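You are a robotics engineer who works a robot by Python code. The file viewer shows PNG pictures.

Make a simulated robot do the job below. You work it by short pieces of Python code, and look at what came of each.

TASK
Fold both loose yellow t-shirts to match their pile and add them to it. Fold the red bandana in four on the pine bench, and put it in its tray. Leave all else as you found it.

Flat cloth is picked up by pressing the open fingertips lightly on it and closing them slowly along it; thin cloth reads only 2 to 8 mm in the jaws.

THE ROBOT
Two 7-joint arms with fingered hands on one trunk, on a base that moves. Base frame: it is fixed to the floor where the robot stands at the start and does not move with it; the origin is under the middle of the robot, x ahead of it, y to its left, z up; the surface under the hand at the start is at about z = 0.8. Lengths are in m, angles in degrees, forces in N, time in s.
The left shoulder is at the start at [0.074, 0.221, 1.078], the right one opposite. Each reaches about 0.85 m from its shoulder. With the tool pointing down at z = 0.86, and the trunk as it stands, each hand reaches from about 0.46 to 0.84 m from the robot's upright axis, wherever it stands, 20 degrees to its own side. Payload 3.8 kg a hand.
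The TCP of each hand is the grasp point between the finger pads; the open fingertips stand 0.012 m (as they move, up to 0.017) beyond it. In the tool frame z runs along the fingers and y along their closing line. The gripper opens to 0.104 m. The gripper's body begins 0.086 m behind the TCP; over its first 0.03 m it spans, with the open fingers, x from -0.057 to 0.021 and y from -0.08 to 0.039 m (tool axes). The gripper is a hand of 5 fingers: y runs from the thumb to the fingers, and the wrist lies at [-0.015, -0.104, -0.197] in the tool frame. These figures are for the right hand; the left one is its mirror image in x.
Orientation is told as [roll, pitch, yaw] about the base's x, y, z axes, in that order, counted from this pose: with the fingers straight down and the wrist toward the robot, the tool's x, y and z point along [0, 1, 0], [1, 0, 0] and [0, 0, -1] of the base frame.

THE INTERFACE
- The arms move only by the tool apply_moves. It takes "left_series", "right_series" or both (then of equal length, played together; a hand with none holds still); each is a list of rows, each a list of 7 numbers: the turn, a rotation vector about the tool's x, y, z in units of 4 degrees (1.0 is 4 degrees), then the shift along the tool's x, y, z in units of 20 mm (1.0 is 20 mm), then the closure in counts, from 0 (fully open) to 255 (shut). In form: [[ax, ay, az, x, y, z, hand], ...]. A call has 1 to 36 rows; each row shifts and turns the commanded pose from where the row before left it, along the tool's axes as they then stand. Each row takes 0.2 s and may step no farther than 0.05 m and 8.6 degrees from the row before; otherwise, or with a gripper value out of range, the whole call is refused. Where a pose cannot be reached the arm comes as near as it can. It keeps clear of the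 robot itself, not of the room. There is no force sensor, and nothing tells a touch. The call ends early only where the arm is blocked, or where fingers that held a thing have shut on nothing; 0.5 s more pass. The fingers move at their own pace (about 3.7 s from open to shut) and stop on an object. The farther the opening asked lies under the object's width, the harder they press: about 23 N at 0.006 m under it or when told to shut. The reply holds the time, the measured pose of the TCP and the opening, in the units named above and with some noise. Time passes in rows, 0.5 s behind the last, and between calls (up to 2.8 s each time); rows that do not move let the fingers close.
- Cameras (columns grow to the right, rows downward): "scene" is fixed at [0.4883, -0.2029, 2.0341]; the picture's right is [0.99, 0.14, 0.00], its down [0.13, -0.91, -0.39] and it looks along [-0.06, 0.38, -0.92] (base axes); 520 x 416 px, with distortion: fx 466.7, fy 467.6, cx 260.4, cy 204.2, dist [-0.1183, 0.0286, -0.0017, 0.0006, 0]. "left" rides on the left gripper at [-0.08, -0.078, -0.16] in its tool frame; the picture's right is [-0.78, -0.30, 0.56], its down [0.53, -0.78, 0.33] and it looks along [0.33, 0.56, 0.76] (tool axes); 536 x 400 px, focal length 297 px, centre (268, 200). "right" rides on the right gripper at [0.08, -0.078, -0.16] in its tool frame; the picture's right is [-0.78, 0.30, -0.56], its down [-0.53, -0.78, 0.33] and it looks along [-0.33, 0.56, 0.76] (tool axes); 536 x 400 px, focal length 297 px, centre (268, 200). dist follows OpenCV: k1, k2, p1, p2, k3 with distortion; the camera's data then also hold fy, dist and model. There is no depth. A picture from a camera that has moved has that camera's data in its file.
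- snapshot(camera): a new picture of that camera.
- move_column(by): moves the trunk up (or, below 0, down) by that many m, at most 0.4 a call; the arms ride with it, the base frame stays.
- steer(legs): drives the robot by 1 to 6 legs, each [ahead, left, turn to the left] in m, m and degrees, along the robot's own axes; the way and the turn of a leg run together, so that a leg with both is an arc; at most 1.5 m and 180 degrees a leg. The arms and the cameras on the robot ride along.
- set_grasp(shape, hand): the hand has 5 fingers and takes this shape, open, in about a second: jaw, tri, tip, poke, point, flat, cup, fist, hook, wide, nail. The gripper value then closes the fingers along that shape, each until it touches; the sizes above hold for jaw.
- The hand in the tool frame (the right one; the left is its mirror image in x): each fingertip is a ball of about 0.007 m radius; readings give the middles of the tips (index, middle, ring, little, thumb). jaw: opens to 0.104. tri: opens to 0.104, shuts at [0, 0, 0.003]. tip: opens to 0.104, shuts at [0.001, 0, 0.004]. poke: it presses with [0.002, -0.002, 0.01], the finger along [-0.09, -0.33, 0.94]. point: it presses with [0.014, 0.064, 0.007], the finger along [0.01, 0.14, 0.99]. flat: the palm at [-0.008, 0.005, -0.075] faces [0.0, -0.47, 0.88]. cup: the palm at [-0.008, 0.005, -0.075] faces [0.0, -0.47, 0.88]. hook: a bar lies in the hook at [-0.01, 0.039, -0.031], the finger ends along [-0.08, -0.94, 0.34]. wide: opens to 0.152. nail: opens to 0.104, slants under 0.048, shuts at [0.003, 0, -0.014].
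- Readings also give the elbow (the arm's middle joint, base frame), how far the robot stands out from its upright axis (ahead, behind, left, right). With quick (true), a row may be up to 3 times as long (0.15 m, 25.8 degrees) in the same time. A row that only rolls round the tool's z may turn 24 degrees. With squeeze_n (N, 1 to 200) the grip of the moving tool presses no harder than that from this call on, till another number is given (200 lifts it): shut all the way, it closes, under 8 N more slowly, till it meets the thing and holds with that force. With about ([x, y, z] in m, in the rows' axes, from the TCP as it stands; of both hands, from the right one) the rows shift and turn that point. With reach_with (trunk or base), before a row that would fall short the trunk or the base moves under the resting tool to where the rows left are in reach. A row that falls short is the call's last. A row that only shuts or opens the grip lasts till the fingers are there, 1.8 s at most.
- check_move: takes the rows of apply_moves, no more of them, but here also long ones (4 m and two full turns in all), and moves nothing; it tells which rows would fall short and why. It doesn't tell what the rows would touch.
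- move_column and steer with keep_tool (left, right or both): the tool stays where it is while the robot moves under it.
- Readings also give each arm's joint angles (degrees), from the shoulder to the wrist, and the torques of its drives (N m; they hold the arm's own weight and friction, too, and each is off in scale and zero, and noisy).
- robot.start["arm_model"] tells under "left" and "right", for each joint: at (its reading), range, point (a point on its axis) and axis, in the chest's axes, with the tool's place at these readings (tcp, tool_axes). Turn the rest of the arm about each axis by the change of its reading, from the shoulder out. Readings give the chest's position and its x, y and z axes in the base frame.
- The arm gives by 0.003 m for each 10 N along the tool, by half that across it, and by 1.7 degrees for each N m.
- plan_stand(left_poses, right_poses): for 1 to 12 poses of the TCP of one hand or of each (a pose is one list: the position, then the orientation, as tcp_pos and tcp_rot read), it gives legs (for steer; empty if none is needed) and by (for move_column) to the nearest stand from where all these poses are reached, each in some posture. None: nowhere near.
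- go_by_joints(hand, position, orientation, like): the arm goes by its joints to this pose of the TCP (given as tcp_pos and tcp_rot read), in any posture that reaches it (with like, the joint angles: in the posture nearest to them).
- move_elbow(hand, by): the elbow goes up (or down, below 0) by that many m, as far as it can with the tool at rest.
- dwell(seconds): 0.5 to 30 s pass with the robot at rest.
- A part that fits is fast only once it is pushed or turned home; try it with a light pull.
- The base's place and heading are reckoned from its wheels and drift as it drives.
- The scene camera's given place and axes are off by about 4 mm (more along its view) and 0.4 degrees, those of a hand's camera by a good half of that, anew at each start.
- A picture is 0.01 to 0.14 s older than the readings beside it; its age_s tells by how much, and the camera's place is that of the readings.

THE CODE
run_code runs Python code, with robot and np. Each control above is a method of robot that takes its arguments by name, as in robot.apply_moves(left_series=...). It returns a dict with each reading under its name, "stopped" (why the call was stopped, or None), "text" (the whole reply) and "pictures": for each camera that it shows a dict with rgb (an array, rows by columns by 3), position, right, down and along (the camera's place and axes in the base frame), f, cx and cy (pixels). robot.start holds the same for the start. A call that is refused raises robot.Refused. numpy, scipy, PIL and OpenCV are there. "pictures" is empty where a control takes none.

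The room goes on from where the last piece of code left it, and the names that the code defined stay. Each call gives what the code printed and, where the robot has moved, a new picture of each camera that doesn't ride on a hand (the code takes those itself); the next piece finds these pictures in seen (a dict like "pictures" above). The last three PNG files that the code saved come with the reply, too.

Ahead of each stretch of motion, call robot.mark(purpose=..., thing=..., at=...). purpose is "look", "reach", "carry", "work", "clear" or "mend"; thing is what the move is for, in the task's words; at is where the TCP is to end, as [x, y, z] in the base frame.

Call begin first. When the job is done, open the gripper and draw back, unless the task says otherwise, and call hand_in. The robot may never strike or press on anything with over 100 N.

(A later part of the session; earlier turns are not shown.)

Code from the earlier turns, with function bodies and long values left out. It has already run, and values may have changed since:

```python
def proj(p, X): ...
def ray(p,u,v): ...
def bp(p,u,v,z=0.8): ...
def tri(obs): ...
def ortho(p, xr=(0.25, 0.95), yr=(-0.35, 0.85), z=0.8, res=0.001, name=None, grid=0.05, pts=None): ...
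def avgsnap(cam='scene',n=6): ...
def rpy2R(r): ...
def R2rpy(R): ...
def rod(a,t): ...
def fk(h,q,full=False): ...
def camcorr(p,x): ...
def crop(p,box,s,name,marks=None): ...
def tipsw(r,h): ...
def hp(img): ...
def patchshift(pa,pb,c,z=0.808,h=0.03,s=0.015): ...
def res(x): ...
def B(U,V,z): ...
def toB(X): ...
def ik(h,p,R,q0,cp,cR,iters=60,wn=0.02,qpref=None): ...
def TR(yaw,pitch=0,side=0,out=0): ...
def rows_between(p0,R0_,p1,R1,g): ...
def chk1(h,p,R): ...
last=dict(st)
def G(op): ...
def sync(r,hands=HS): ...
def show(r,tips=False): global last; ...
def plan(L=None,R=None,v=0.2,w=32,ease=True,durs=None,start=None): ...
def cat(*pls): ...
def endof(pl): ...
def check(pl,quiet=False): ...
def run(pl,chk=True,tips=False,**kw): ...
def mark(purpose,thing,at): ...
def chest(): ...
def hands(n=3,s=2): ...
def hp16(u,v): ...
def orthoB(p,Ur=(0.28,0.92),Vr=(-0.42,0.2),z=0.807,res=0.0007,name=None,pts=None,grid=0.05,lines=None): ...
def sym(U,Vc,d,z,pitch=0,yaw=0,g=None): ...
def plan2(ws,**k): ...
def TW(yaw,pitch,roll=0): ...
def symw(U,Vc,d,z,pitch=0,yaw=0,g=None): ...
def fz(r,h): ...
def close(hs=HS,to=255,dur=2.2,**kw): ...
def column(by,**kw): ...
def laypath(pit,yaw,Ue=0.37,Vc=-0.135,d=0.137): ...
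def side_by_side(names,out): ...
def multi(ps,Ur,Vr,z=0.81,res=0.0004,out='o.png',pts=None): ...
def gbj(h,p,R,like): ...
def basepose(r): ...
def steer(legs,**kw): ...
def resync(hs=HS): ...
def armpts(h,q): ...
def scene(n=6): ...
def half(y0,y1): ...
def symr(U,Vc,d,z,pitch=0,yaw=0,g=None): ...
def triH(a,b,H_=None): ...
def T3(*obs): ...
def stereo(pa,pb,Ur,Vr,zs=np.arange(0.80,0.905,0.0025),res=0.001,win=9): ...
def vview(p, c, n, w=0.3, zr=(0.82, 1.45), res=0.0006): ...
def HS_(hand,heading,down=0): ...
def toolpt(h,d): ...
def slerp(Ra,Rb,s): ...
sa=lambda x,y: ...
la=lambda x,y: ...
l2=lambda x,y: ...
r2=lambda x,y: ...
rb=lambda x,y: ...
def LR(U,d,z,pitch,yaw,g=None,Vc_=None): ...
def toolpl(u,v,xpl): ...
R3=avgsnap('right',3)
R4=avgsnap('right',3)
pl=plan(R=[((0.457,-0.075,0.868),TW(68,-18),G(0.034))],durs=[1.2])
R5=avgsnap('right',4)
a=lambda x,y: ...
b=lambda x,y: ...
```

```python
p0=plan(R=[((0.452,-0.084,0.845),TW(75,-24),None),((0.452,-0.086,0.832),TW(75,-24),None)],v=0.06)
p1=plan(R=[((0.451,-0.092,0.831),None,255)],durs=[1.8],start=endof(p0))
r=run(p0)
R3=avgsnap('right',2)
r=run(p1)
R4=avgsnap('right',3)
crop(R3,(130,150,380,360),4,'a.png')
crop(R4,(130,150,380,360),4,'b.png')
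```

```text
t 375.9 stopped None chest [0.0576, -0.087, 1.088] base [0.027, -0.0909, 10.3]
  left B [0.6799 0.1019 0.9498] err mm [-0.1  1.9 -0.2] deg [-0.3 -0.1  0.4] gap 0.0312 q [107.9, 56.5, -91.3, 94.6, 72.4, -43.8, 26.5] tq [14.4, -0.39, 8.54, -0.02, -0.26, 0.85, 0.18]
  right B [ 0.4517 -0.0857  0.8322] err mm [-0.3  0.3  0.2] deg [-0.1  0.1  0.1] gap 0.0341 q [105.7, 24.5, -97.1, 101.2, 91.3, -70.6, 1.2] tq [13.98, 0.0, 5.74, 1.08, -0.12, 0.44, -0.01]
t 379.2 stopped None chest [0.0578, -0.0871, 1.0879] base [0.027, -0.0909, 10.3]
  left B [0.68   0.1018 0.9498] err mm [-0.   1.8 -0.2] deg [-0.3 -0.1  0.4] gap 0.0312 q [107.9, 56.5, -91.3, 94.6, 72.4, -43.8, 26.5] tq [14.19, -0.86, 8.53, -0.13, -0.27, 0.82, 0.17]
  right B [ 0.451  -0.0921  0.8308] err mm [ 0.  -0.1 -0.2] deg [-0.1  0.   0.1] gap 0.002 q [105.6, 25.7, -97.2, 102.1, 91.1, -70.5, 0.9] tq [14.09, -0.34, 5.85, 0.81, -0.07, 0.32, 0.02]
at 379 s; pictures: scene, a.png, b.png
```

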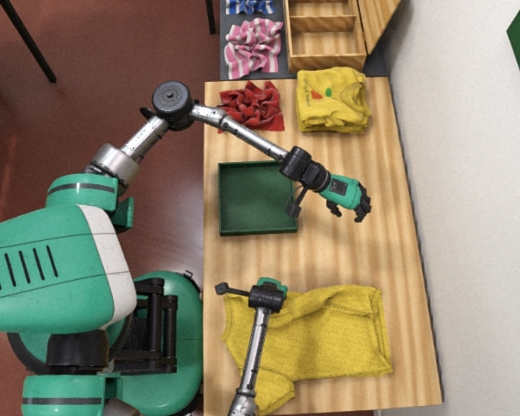

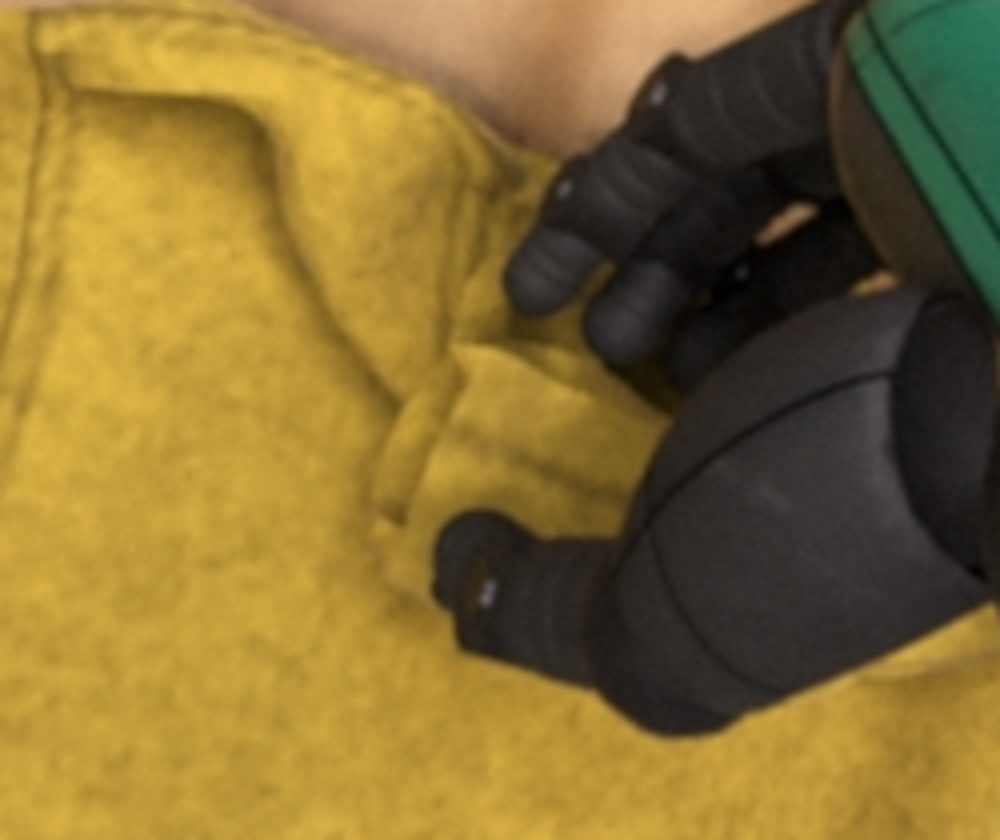

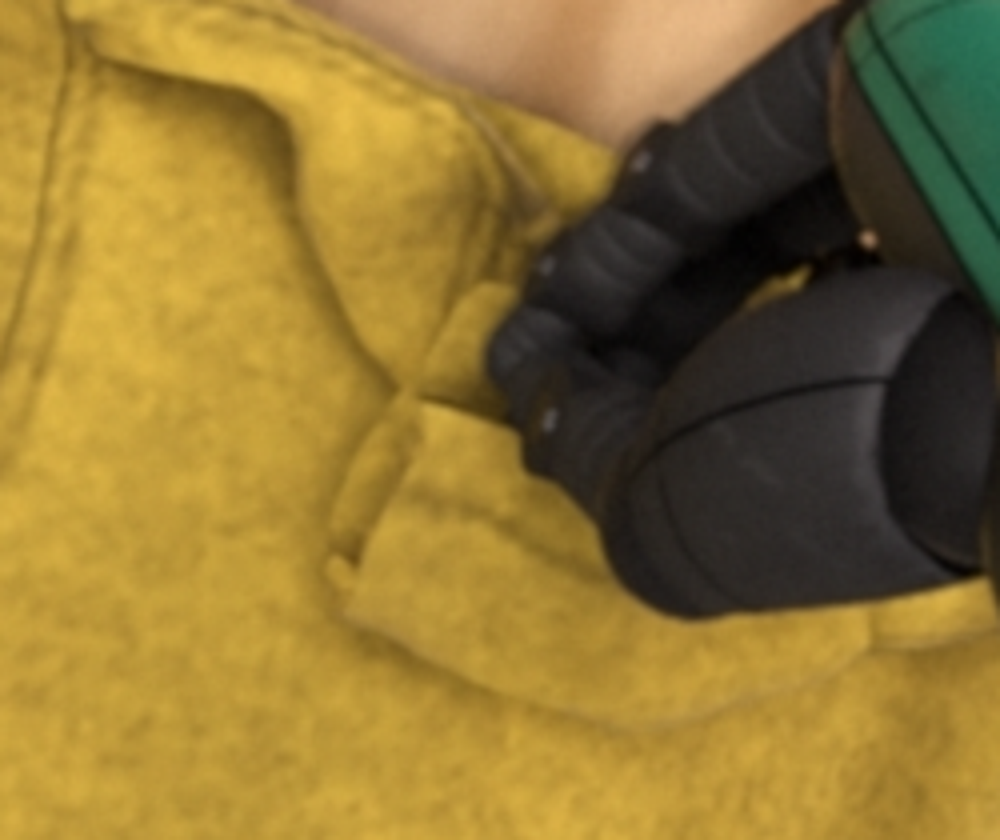

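```python
pl=plan(R=[((0.452,-0.075,0.875),TW(72,-12),None)],v=0.08)
r=run(pl)
R5=avgsnap('right',4)
crop(R5,(60,130,400,400),4,'a.png')
```

```text
t 381.1 stopped None chest [0.0578, -0.087, 1.0879] base [0.027, -0.0909, 10.3]
  left B [0.68   0.1018 0.9497] err mm [-0.   1.8 -0.3] deg [-0.3 -0.1  0.4] gap 0.0312 q [107.9, 56.5, -91.3, 94.6, 72.4, -43.8, 26.5] tq [14.32, -0.93, 8.42, -0.03, -0.28, 0.8, 0.18]
  right B [ 0.4524 -0.0743  0.8745] err mm [ 0.4  0.7 -0.5] deg [ 0.   0.1 -0. ] gap 0.0037 q [105.7, 31.8, -91.4, 108.3, 90.6, -64.4, 4.4] tq [13.37, -0.97, 6.09, 0.48, -0.05, 0.58, -0.01]
at 381 s; pictures: scene, a.png
```

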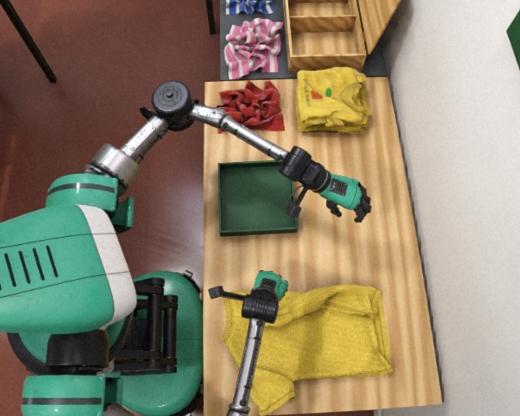

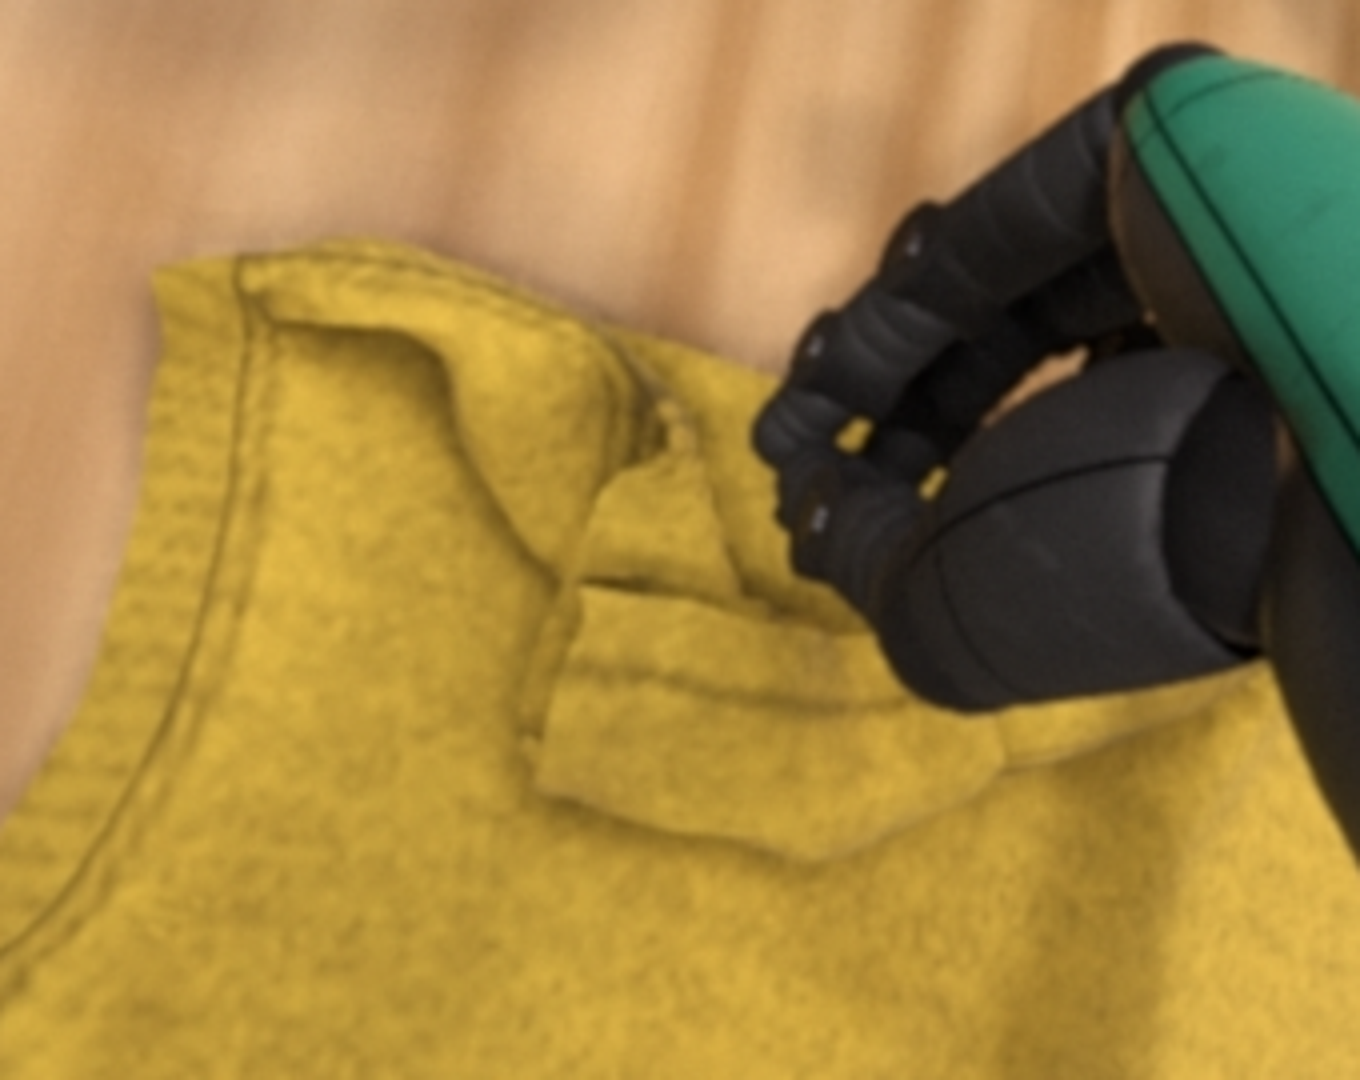

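```python
S=scene(8)
multi([S,R5],(0.33,0.66),(-0.2,0.04),z=0.818,res=0.0004,out='a.png')
a=lambda x,y:(R4,130+x/4-0.5,150+y/4-0.5)
b=lambda x,y:(R5,60+x/4-0.5,130+y/4-0.5)
for n,p,q in [('tip',(422,402),(582,587)),('corner',(345,615),(537,787)),('inner fold',(640,725),(815,858)),('cuff low corner',(868,650),(1003,765)),('collar stitch',(70,28),(240,265)),('hollow',(275,115),(430,350)),('shoulder pt',(465,100),(590,325))]:
    print(n,T3(a(*p),b(*q)))
```

```text
tip (array([ 0.43 , -0.092,  0.837]), [(np.float64(-0.6), np.float64(0.0)), (np.float64(0.5), np.float64(-0.0))])
corner (array([ 0.431, -0.126,  0.83 ]), [(np.float64(0.3), np.float64(0.0)), (np.float64(-0.3), np.float64(0.0))])
inner fold (array([ 0.488, -0.136,  0.828]), [(np.float64(1.1), np.float64(-0.2)), (np.float64(-0.9), np.float64(0.4))])
cuff low corner (array([ 0.529, -0.116,  0.831]), [(np.float64(0.7), np.float64(-0.3)), (np.float64(-0.5), np.float64(0.4))])
collar stitch (array([ 0.366, -0.06 ,  0.881]), [(np.float64(-6.5), np.float64(-5.3)), (np.float64(5.3), np.float64(3.6))])
hollow (array([ 0.394, -0.059,  0.848]), [(np.float64(-1.7), np.float64(-0.8)), (np.float64(1.5), np.float64(0.6))])
shoulder pt (array([ 0.413, -0.053,  0.871]), [(np.float64(-1.2), np.float64(0.3)), (np.float64(0.9), np.float64(-0.3))])
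at 381 s; pictures: a.png
```

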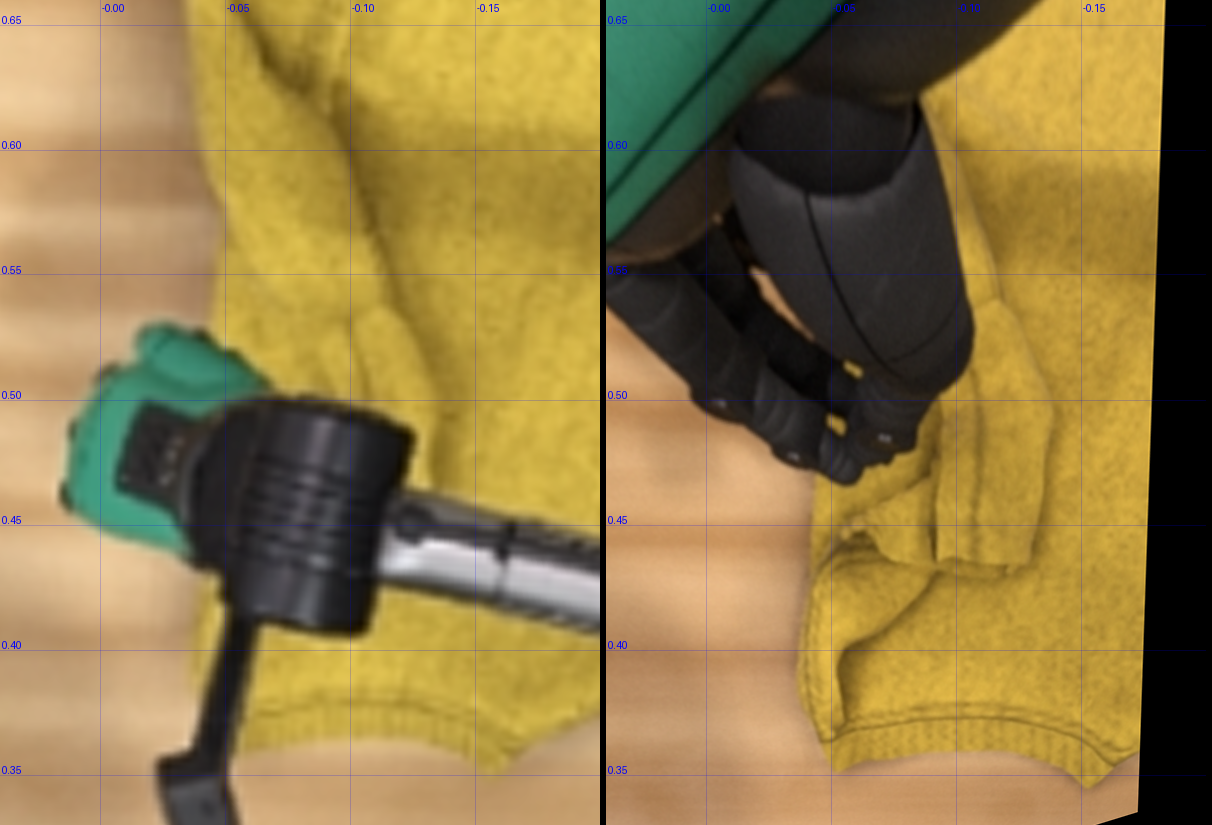

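```python
mark('mend','left sleeve of the second yellow t-shirt',(0.449,-0.122,0.821))
p0=plan(R=[((0.449,-0.118,0.86),TW(66,14),G(0.036)),((0.449,-0.121,0.8215),TW(66,15),None)],durs=[1.4,0.8])
r=run(p0)
R3=avgsnap('right',2)
r=close(['right'],dur=1.8)
R4=avgsnap('right',3)
crop(R3,(130,150,380,360),4,'a.png')
crop(R4,(130,150,380,360),4,'b.png')
```

```text
t 384.3 stopped None chest [0.0579, -0.0872, 1.0871] base [0.027, -0.0909, 10.3]
  left B [0.68   0.1017 0.9498] err mm [-0.   1.7 -0.2] deg [-0.3 -0.1  0.4] gap 0.0312 q [108.1, 56.5, -91.2, 94.7, 72.5, -43.9, 26.5] tq [14.39, -0.54, 8.63, 0.01, -0.26, 0.82, 0.18]
  right B [ 0.449  -0.1203  0.8212] err mm [ 0.   0.7 -0.3] deg [0.1 0.1 0.1] gap 0.035 q [90.9, 58.5, -94.5, 124.9, 74.5, -29.8, 2.6] tq [10.82, -0.13, 5.22, 3.08, -0.08, 0.98, 0.04]
t 386.9 stopped None chest [0.0579, -0.0872, 1.0871] base [0.027, -0.0909, 10.3]
  left B [0.68   0.1017 0.9498] err mm [-0.   1.7 -0.2] deg [-0.3 -0.1  0.4] gap 0.0312 q [108.1, 56.5, -91.2, 94.7, 72.5, -43.9, 26.5] tq [14.15, -0.78, 8.52, -0.05, -0.29, 0.85, 0.18]
     tips [[-0.006, 0.0229, 0.0038], [0.0101, 0.0229, 0.0043], [0.0281, 0.0243, 0.0001], [0.0422, 0.0254, -0.0121], [0.0006, -0.0238, 0.0031]]
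  right B [ 0.4489 -0.1203  0.8213] err mm [-0.1  0.7 -0.2] deg [0.1 0.1 0.1] gap 0.0081 q [90.9, 58.5, -94.5, 124.9, 74.5, -29.9, 2.6] tq [10.92, 0.28, 5.2, 2.74, -0.07, 0.96, -0.01]
     tips [[0.0052, 0.0121, 0.0043], [-0.0106, 0.0102, 0.0031], [-0.0269, 0.0074, 0.0012], [-0.042, 0.009, -0.0118], [0.0003, -0.0041, -0.0006]]
at 387 s; pictures: scene, a.png, b.png
```

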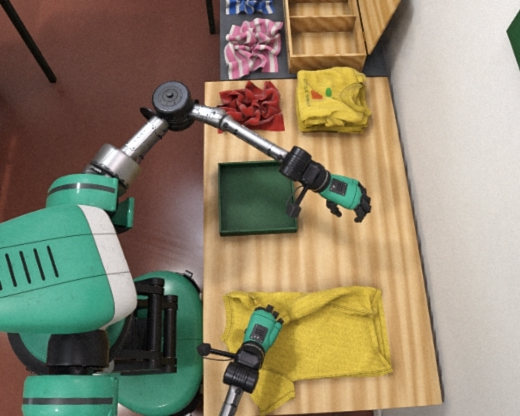

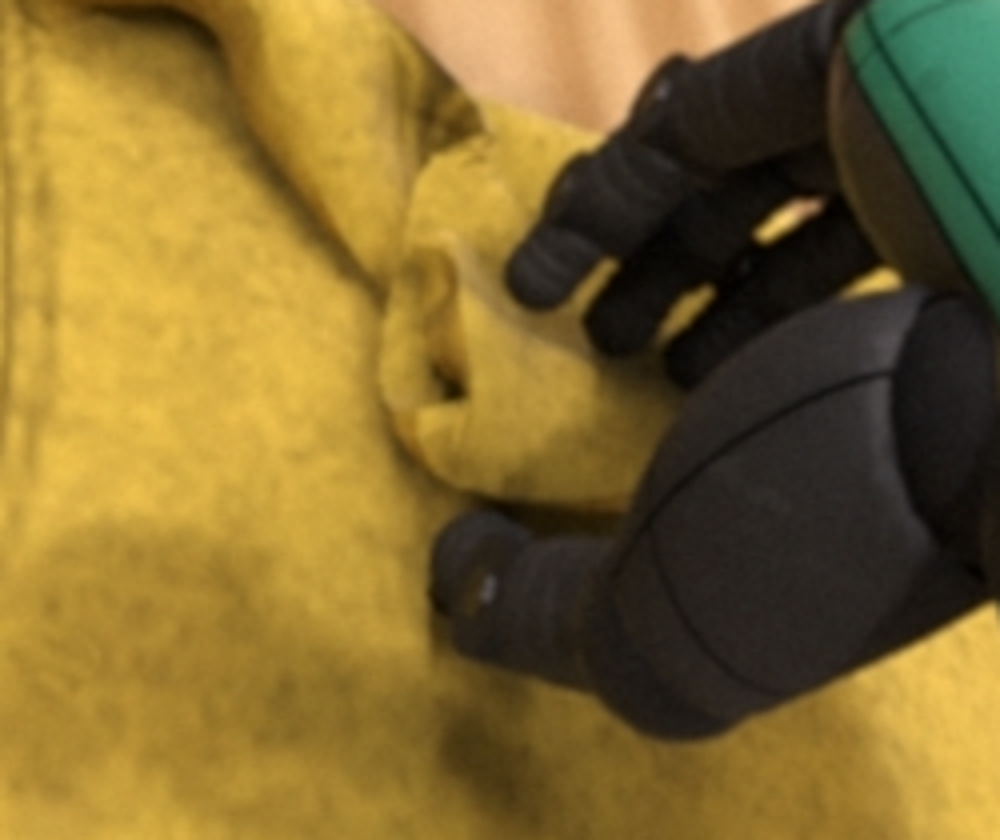

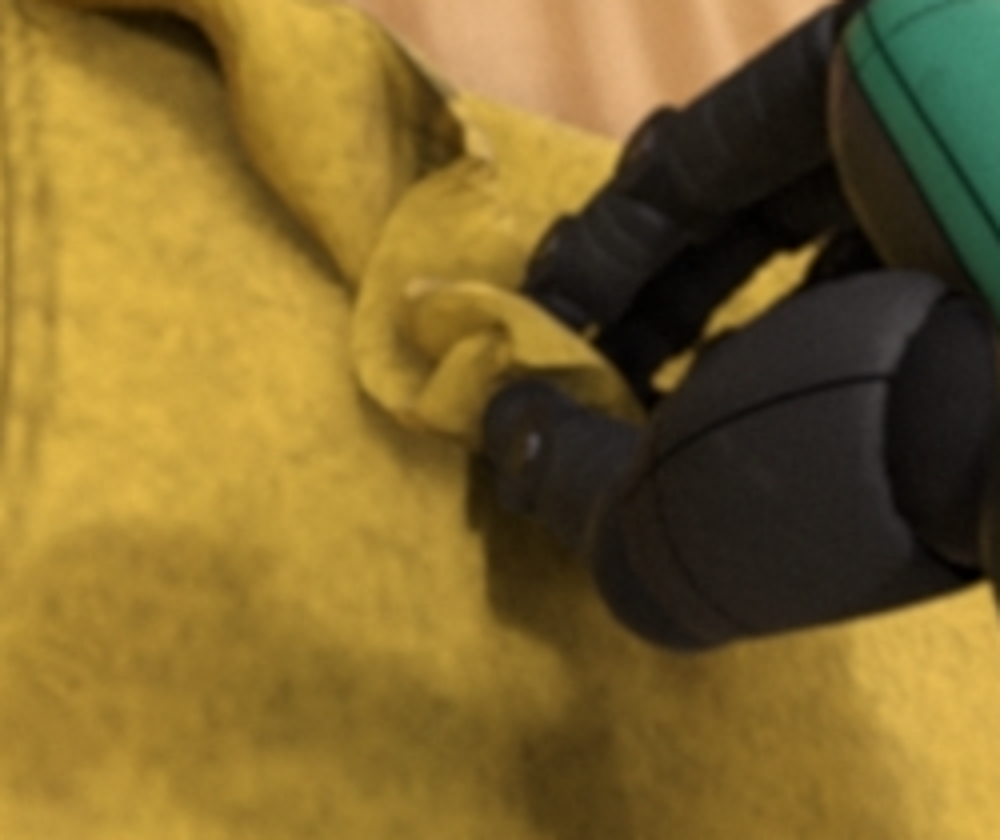

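```python
pl=plan(R=[((0.45,-0.095,0.875),TW(66,12),None),((0.454,-0.03,0.912),TW(64,4),None),((0.457,0.03,0.895),TW(62,-4),None)],v=0.12)
r=run(pl)
S=scene(6); R5=avgsnap('right',4); Lh=avgsnap('left',3)
orthoB(S,(0.30,0.84),(-0.38,0.14),z=0.812,res=0.0006,name='a.png')
crop(R5,(0,130,400,400),3,'b.png')
```

```text
t 389.7 stopped None chest [0.0582, -0.0872, 1.087] base [0.027, -0.0909, 10.3]
  left B [0.6801 0.1017 0.9494] err mm [ 0.1  1.7 -0.6] deg [-0.2 -0.1  0.4] gap 0.0312 q [108.1, 56.5, -91.2, 94.6, 72.4, -43.9, 26.5] tq [14.63, -0.6, 8.56, 0.01, -0.25, 0.82, 0.17]
  right B [0.4571 0.0298 0.8942] err mm [ 0.1 -0.2 -0.8] deg [ 0.1 -0.1 -0. ] gap 0.004 q [107.1, 17.6, -90.9, 102.1, 80.3, -59.3, 25.8] tq [14.63, -0.45, 6.16, 0.45, -0.42, 0.63, -0.03]
at 390 s; pictures: scene, a.png, b.png
```

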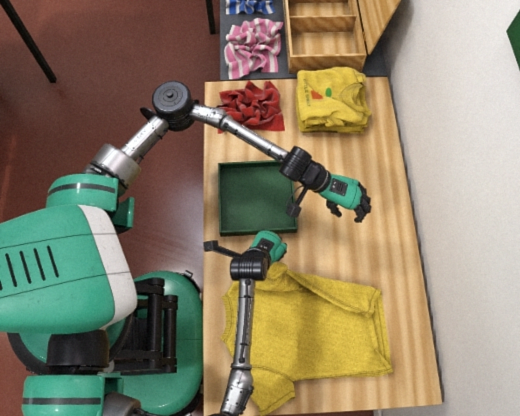

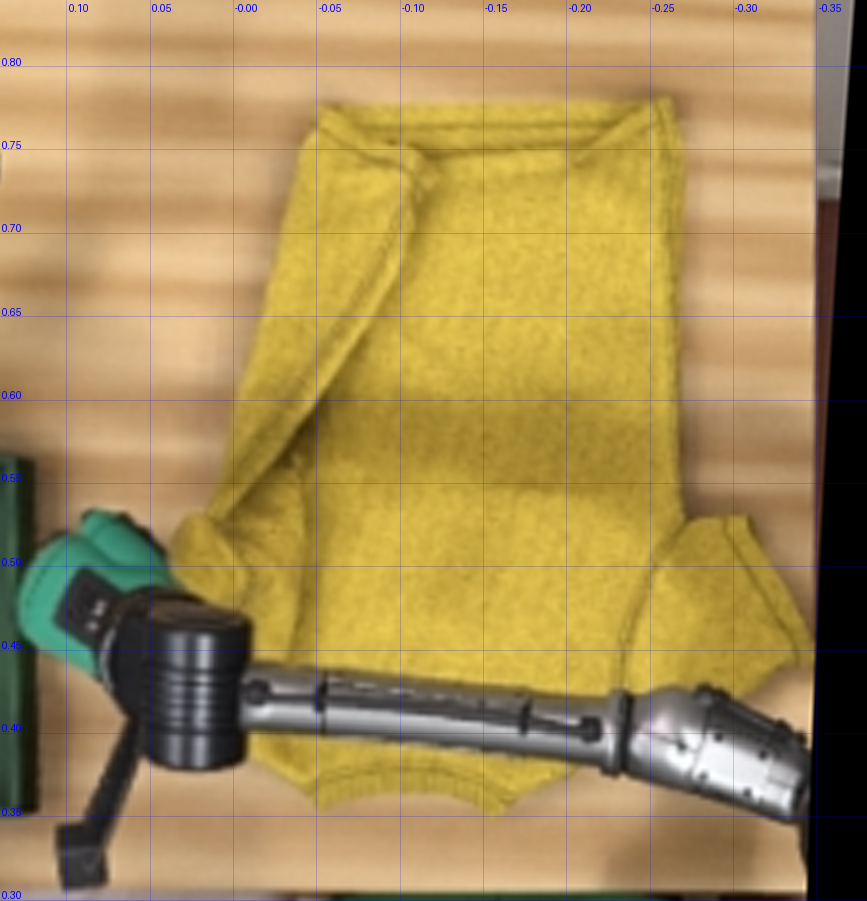

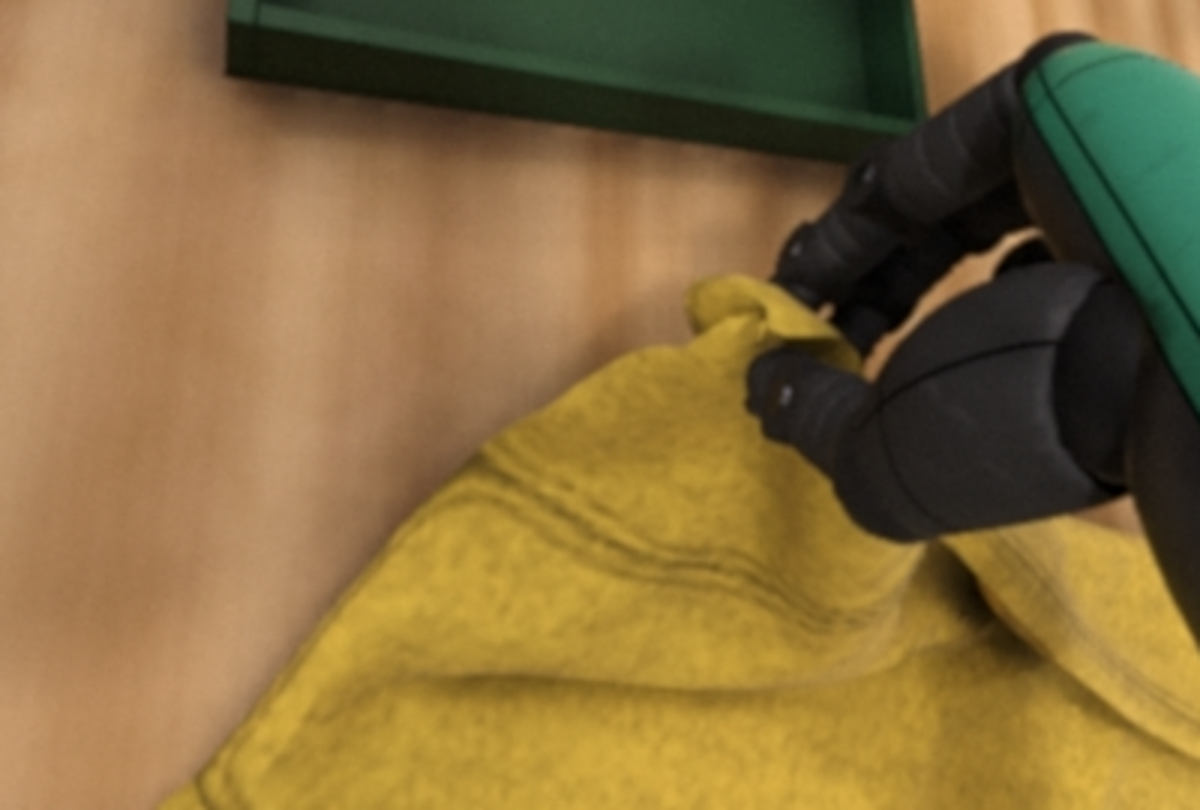

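```python
pl=plan(R=[((0.462,0.046,0.92),TW(64,-4),None)],v=0.06)
r=run(pl)
S=scene(6); R5=avgsnap('right',4)
orthoB(S,(0.30,0.84),(-0.38,0.14),z=0.812,res=0.0006,name='a.png')
crop(R5,(0,130,400,400),3,'b.png')
```

```text
t 391.6 stopped None chest [0.058, -0.0872, 1.0871] base [0.027, -0.0909, 10.3]
  left B [0.6801 0.1018 0.9498] err mm [ 0.1  1.8 -0.2] deg [-0.3 -0.1  0.4] gap 0.0312 q [108.1, 56.5, -91.2, 94.7, 72.5, -43.9, 26.5] tq [14.08, -0.91, 8.6, 0.01, -0.27, 0.83, 0.18]
  right B [0.4623 0.0462 0.9196] err mm [ 0.3  0.2 -0.4] deg [-0.1 -0.2  0.2] gap 0.004 q [108.4, 14.3, -88.2, 97.7, 83.7, -61.4, 22.1] tq [14.57, 0.24, 6.47, 0.65, -0.31, 0.68, 0.05]
at 392 s; pictures: scene, a.png, b.png
```

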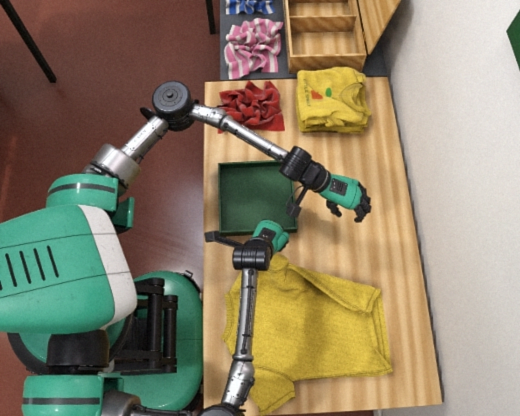

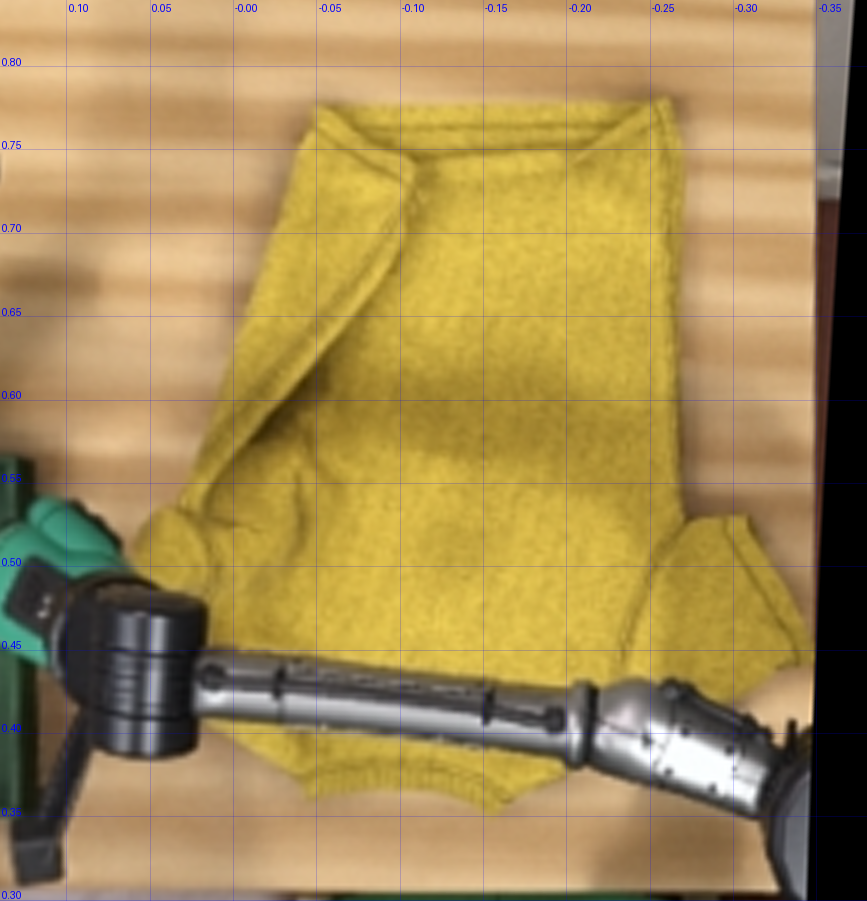

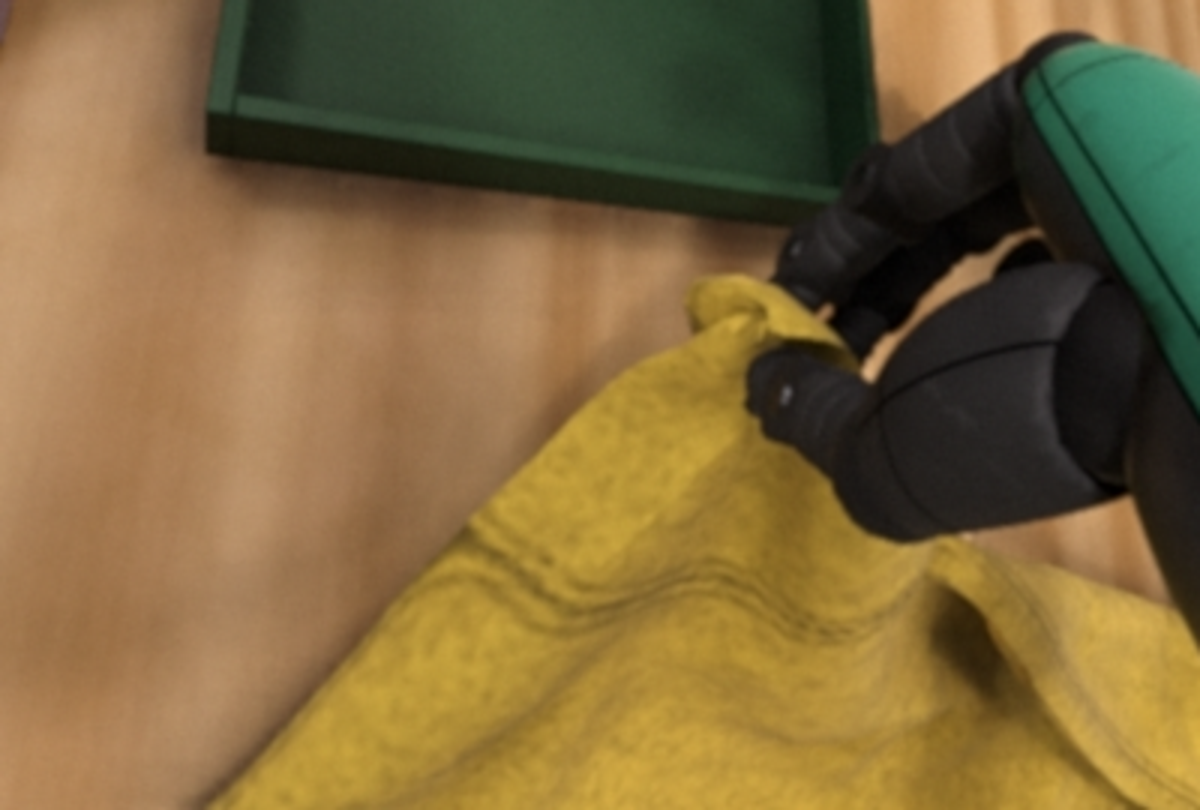

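```python
mark('work','second yellow t-shirt, left side fold',(0.463,-0.115,0.85))
pl=plan(R=[((0.463,-0.025,0.928),TW(70,22),None),((0.463,-0.088,0.898),TW(74,31),None),((0.463,-0.113,0.858),TW(76,33),None)],v=0.1)
r=run(pl)
S=scene(6); R5=avgsnap('right',4)
orthoB(S,(0.30,0.84),(-0.38,0.14),z=0.812,res=0.0006,name='a.png')
crop(R5,(0,130,400,400),3,'b.png')
```

```text
t 394.9 stopped None chest [0.0578, -0.0873, 1.0872] base [0.027, -0.0909, 10.3]
  left B [0.6798 0.1017 0.9499] err mm [-0.2  1.7 -0.1] deg [-0.3 -0.1  0.4] gap 0.0312 q [108.1, 56.5, -91.2, 94.6, 72.5, -43.9, 26.5] tq [14.3, -0.75, 8.47, -0.03, -0.27, 0.83, 0.18]
  right B [ 0.463  -0.1132  0.8581] err mm [ 0.  -0.2  0.1] deg [-0.   0.1  0.2] gap 0.0022 q [71.5, 60.9, -74.7, 118.4, 120.0, -25.4, -53.0] tq [11.28, 1.25, 5.13, 3.49, 0.26, 0.65, 0.05]
at 395 s; pictures: scene, a.png, b.png
```

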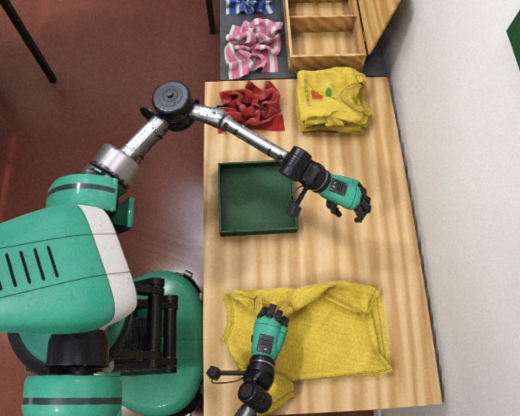

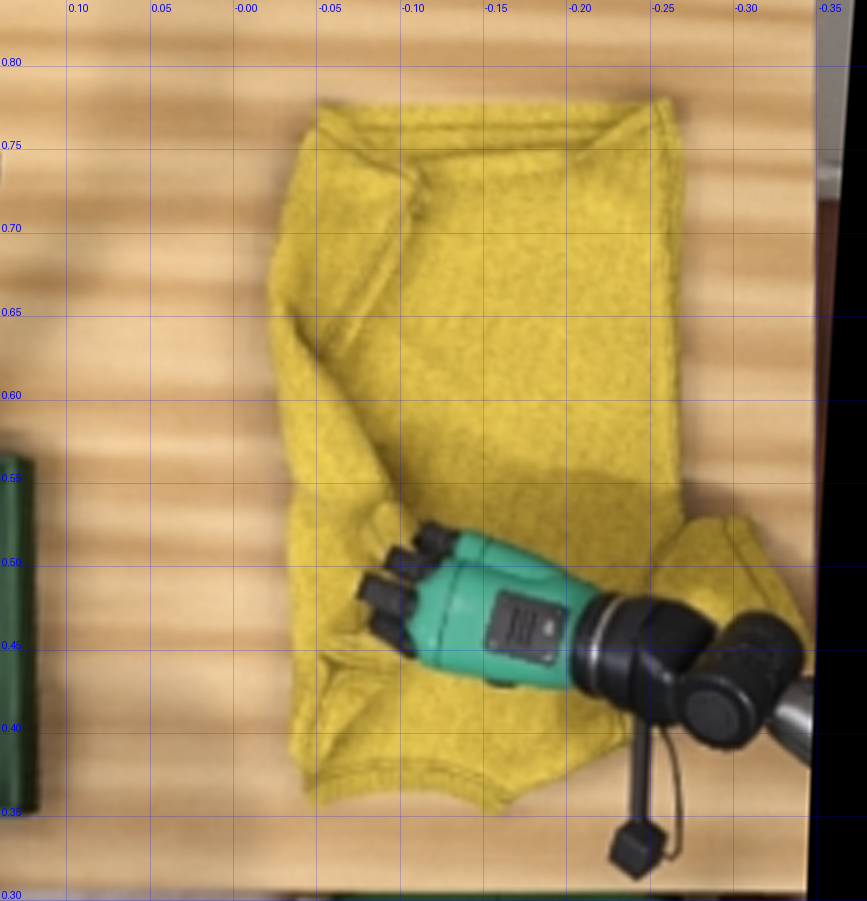

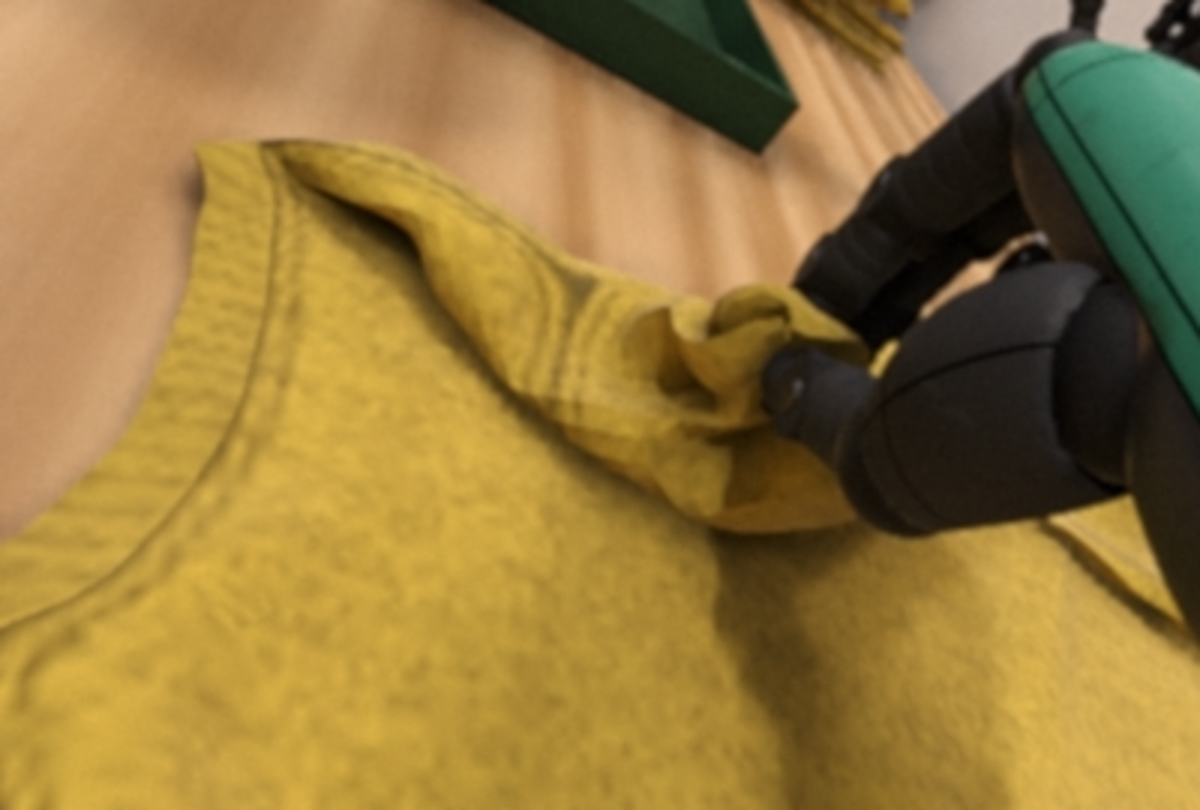

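```python
mark('clear','left sleeve of the second yellow t-shirt',(0.56,-0.22,0.92))
p0=plan(R=[((0.46,-0.103,0.848),TW(76,32),None)],durs=[0.6])
p1=plan(R=[((0.46,-0.106,0.848),None,G(0.03))],durs=[1.0],start=endof(p0))
p2=plan(R=[((0.458,-0.135,0.87),TW(74,26),G(0.032)),((0.58,-0.22,0.92),TW(45,14),None),((0.70,-0.27,0.90),TW(35,12),None)],start=endof(p1),v=0.2)
r=run(cat(p0,p1,p2))
S=scene(10)
orthoB(S,(0.30,0.84),(-0.38,0.08),z=0.815,res=0.0005,name='a.png')
H=hands()
```

```text
t 401.3 stopped None chest [0.0578, -0.0871, 1.0879] base [0.027, -0.0909, 10.3]
  left B [0.68   0.1017 0.9498] err mm [ 0.   1.7 -0.2] deg [-0.3 -0.1  0.4] gap 0.0312 q [107.9, 56.5, -91.3, 94.6, 72.4, -43.8, 26.5] tq [14.01, -0.56, 8.52, -0.23, -0.22, 0.87, 0.15]
  right B [ 0.7005 -0.2698  0.8994] err mm [ 0.5  0.2 -0.6] deg [ 0.2  0.2 -0. ] gap 0.0321 q [95.4, 46.4, -80.2, 79.0, 88.1, -44.6, -5.0] tq [15.77, 0.54, 6.01, 2.32, -0.06, 1.1, 0.06]
at 401 s; pictures: scene, a.png, hands.png
```

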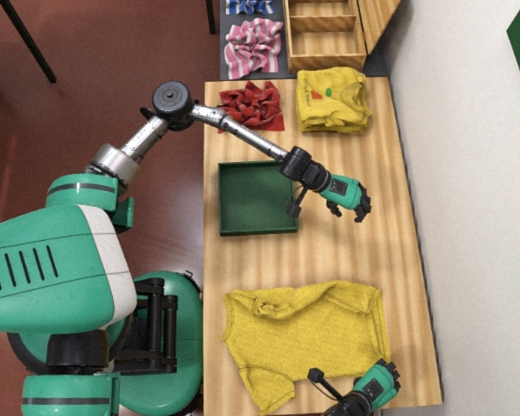

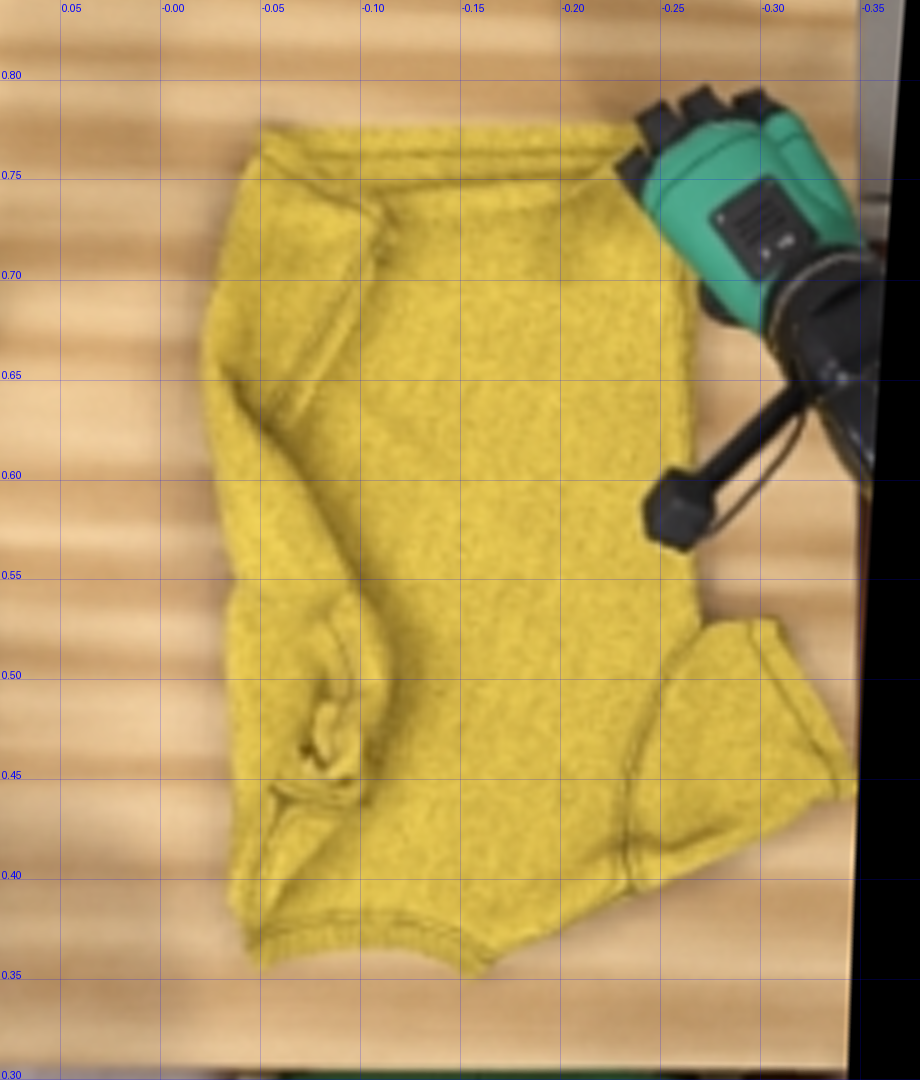

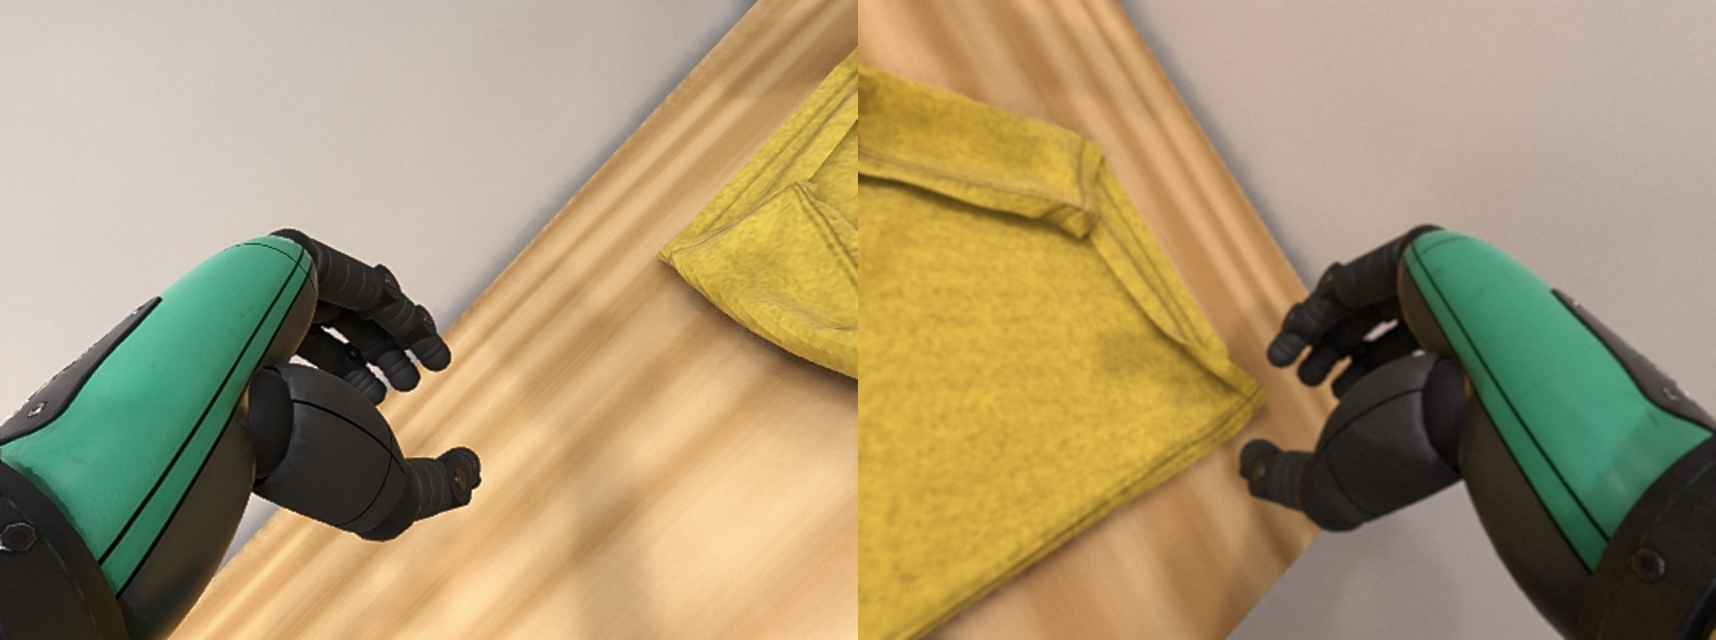

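```python
mark('mend','left sleeve of the second yellow t-shirt',(0.47,-0.05,0.9))
S1=S
pl=plan(L=[((0.47,-0.03,0.905),TW(-66,8),G(0.04))],v=0.2)
r=run(pl)
L1=avgsnap('left',4)
crop(L1,(200,130,536,400),4,'a.png')
crop(S1,(240,285,300,330),16,'b.png')
print(armpts('left',last['left_joint angles']))
```

```text
t 403.9 stopped None chest [0.0582, -0.0872, 1.0867] base [0.027, -0.0909, 10.3]
  left B [ 0.4693 -0.027   0.9048] err mm [-0.7  3.  -0.2] deg [-0.1 -0.1  0.3] gap 0.0385 q [103.7, 62.8, -89.6, 122.8, 96.8, -46.0, -8.2] tq [10.72, -0.69, 7.6, -0.14, 0.05, 0.83, 0.2]
  right B [ 0.7    -0.2697  0.8994] err mm [ 0.   0.3 -0.6] deg [ 0.1  0.1 -0. ] gap 0.0321 q [97.1, 46.8, -82.6, 79.3, 89.1, -43.7, -4.7] tq [15.93, -0.08, 6.28, 1.8, 0.01, 1.02, 0.01]
[[0.081 0.124 1.078]
 [0.242 0.369 1.081]
 [0.43  0.099 1.086]]
at 404 s; pictures: scene, a.png, b.png
```

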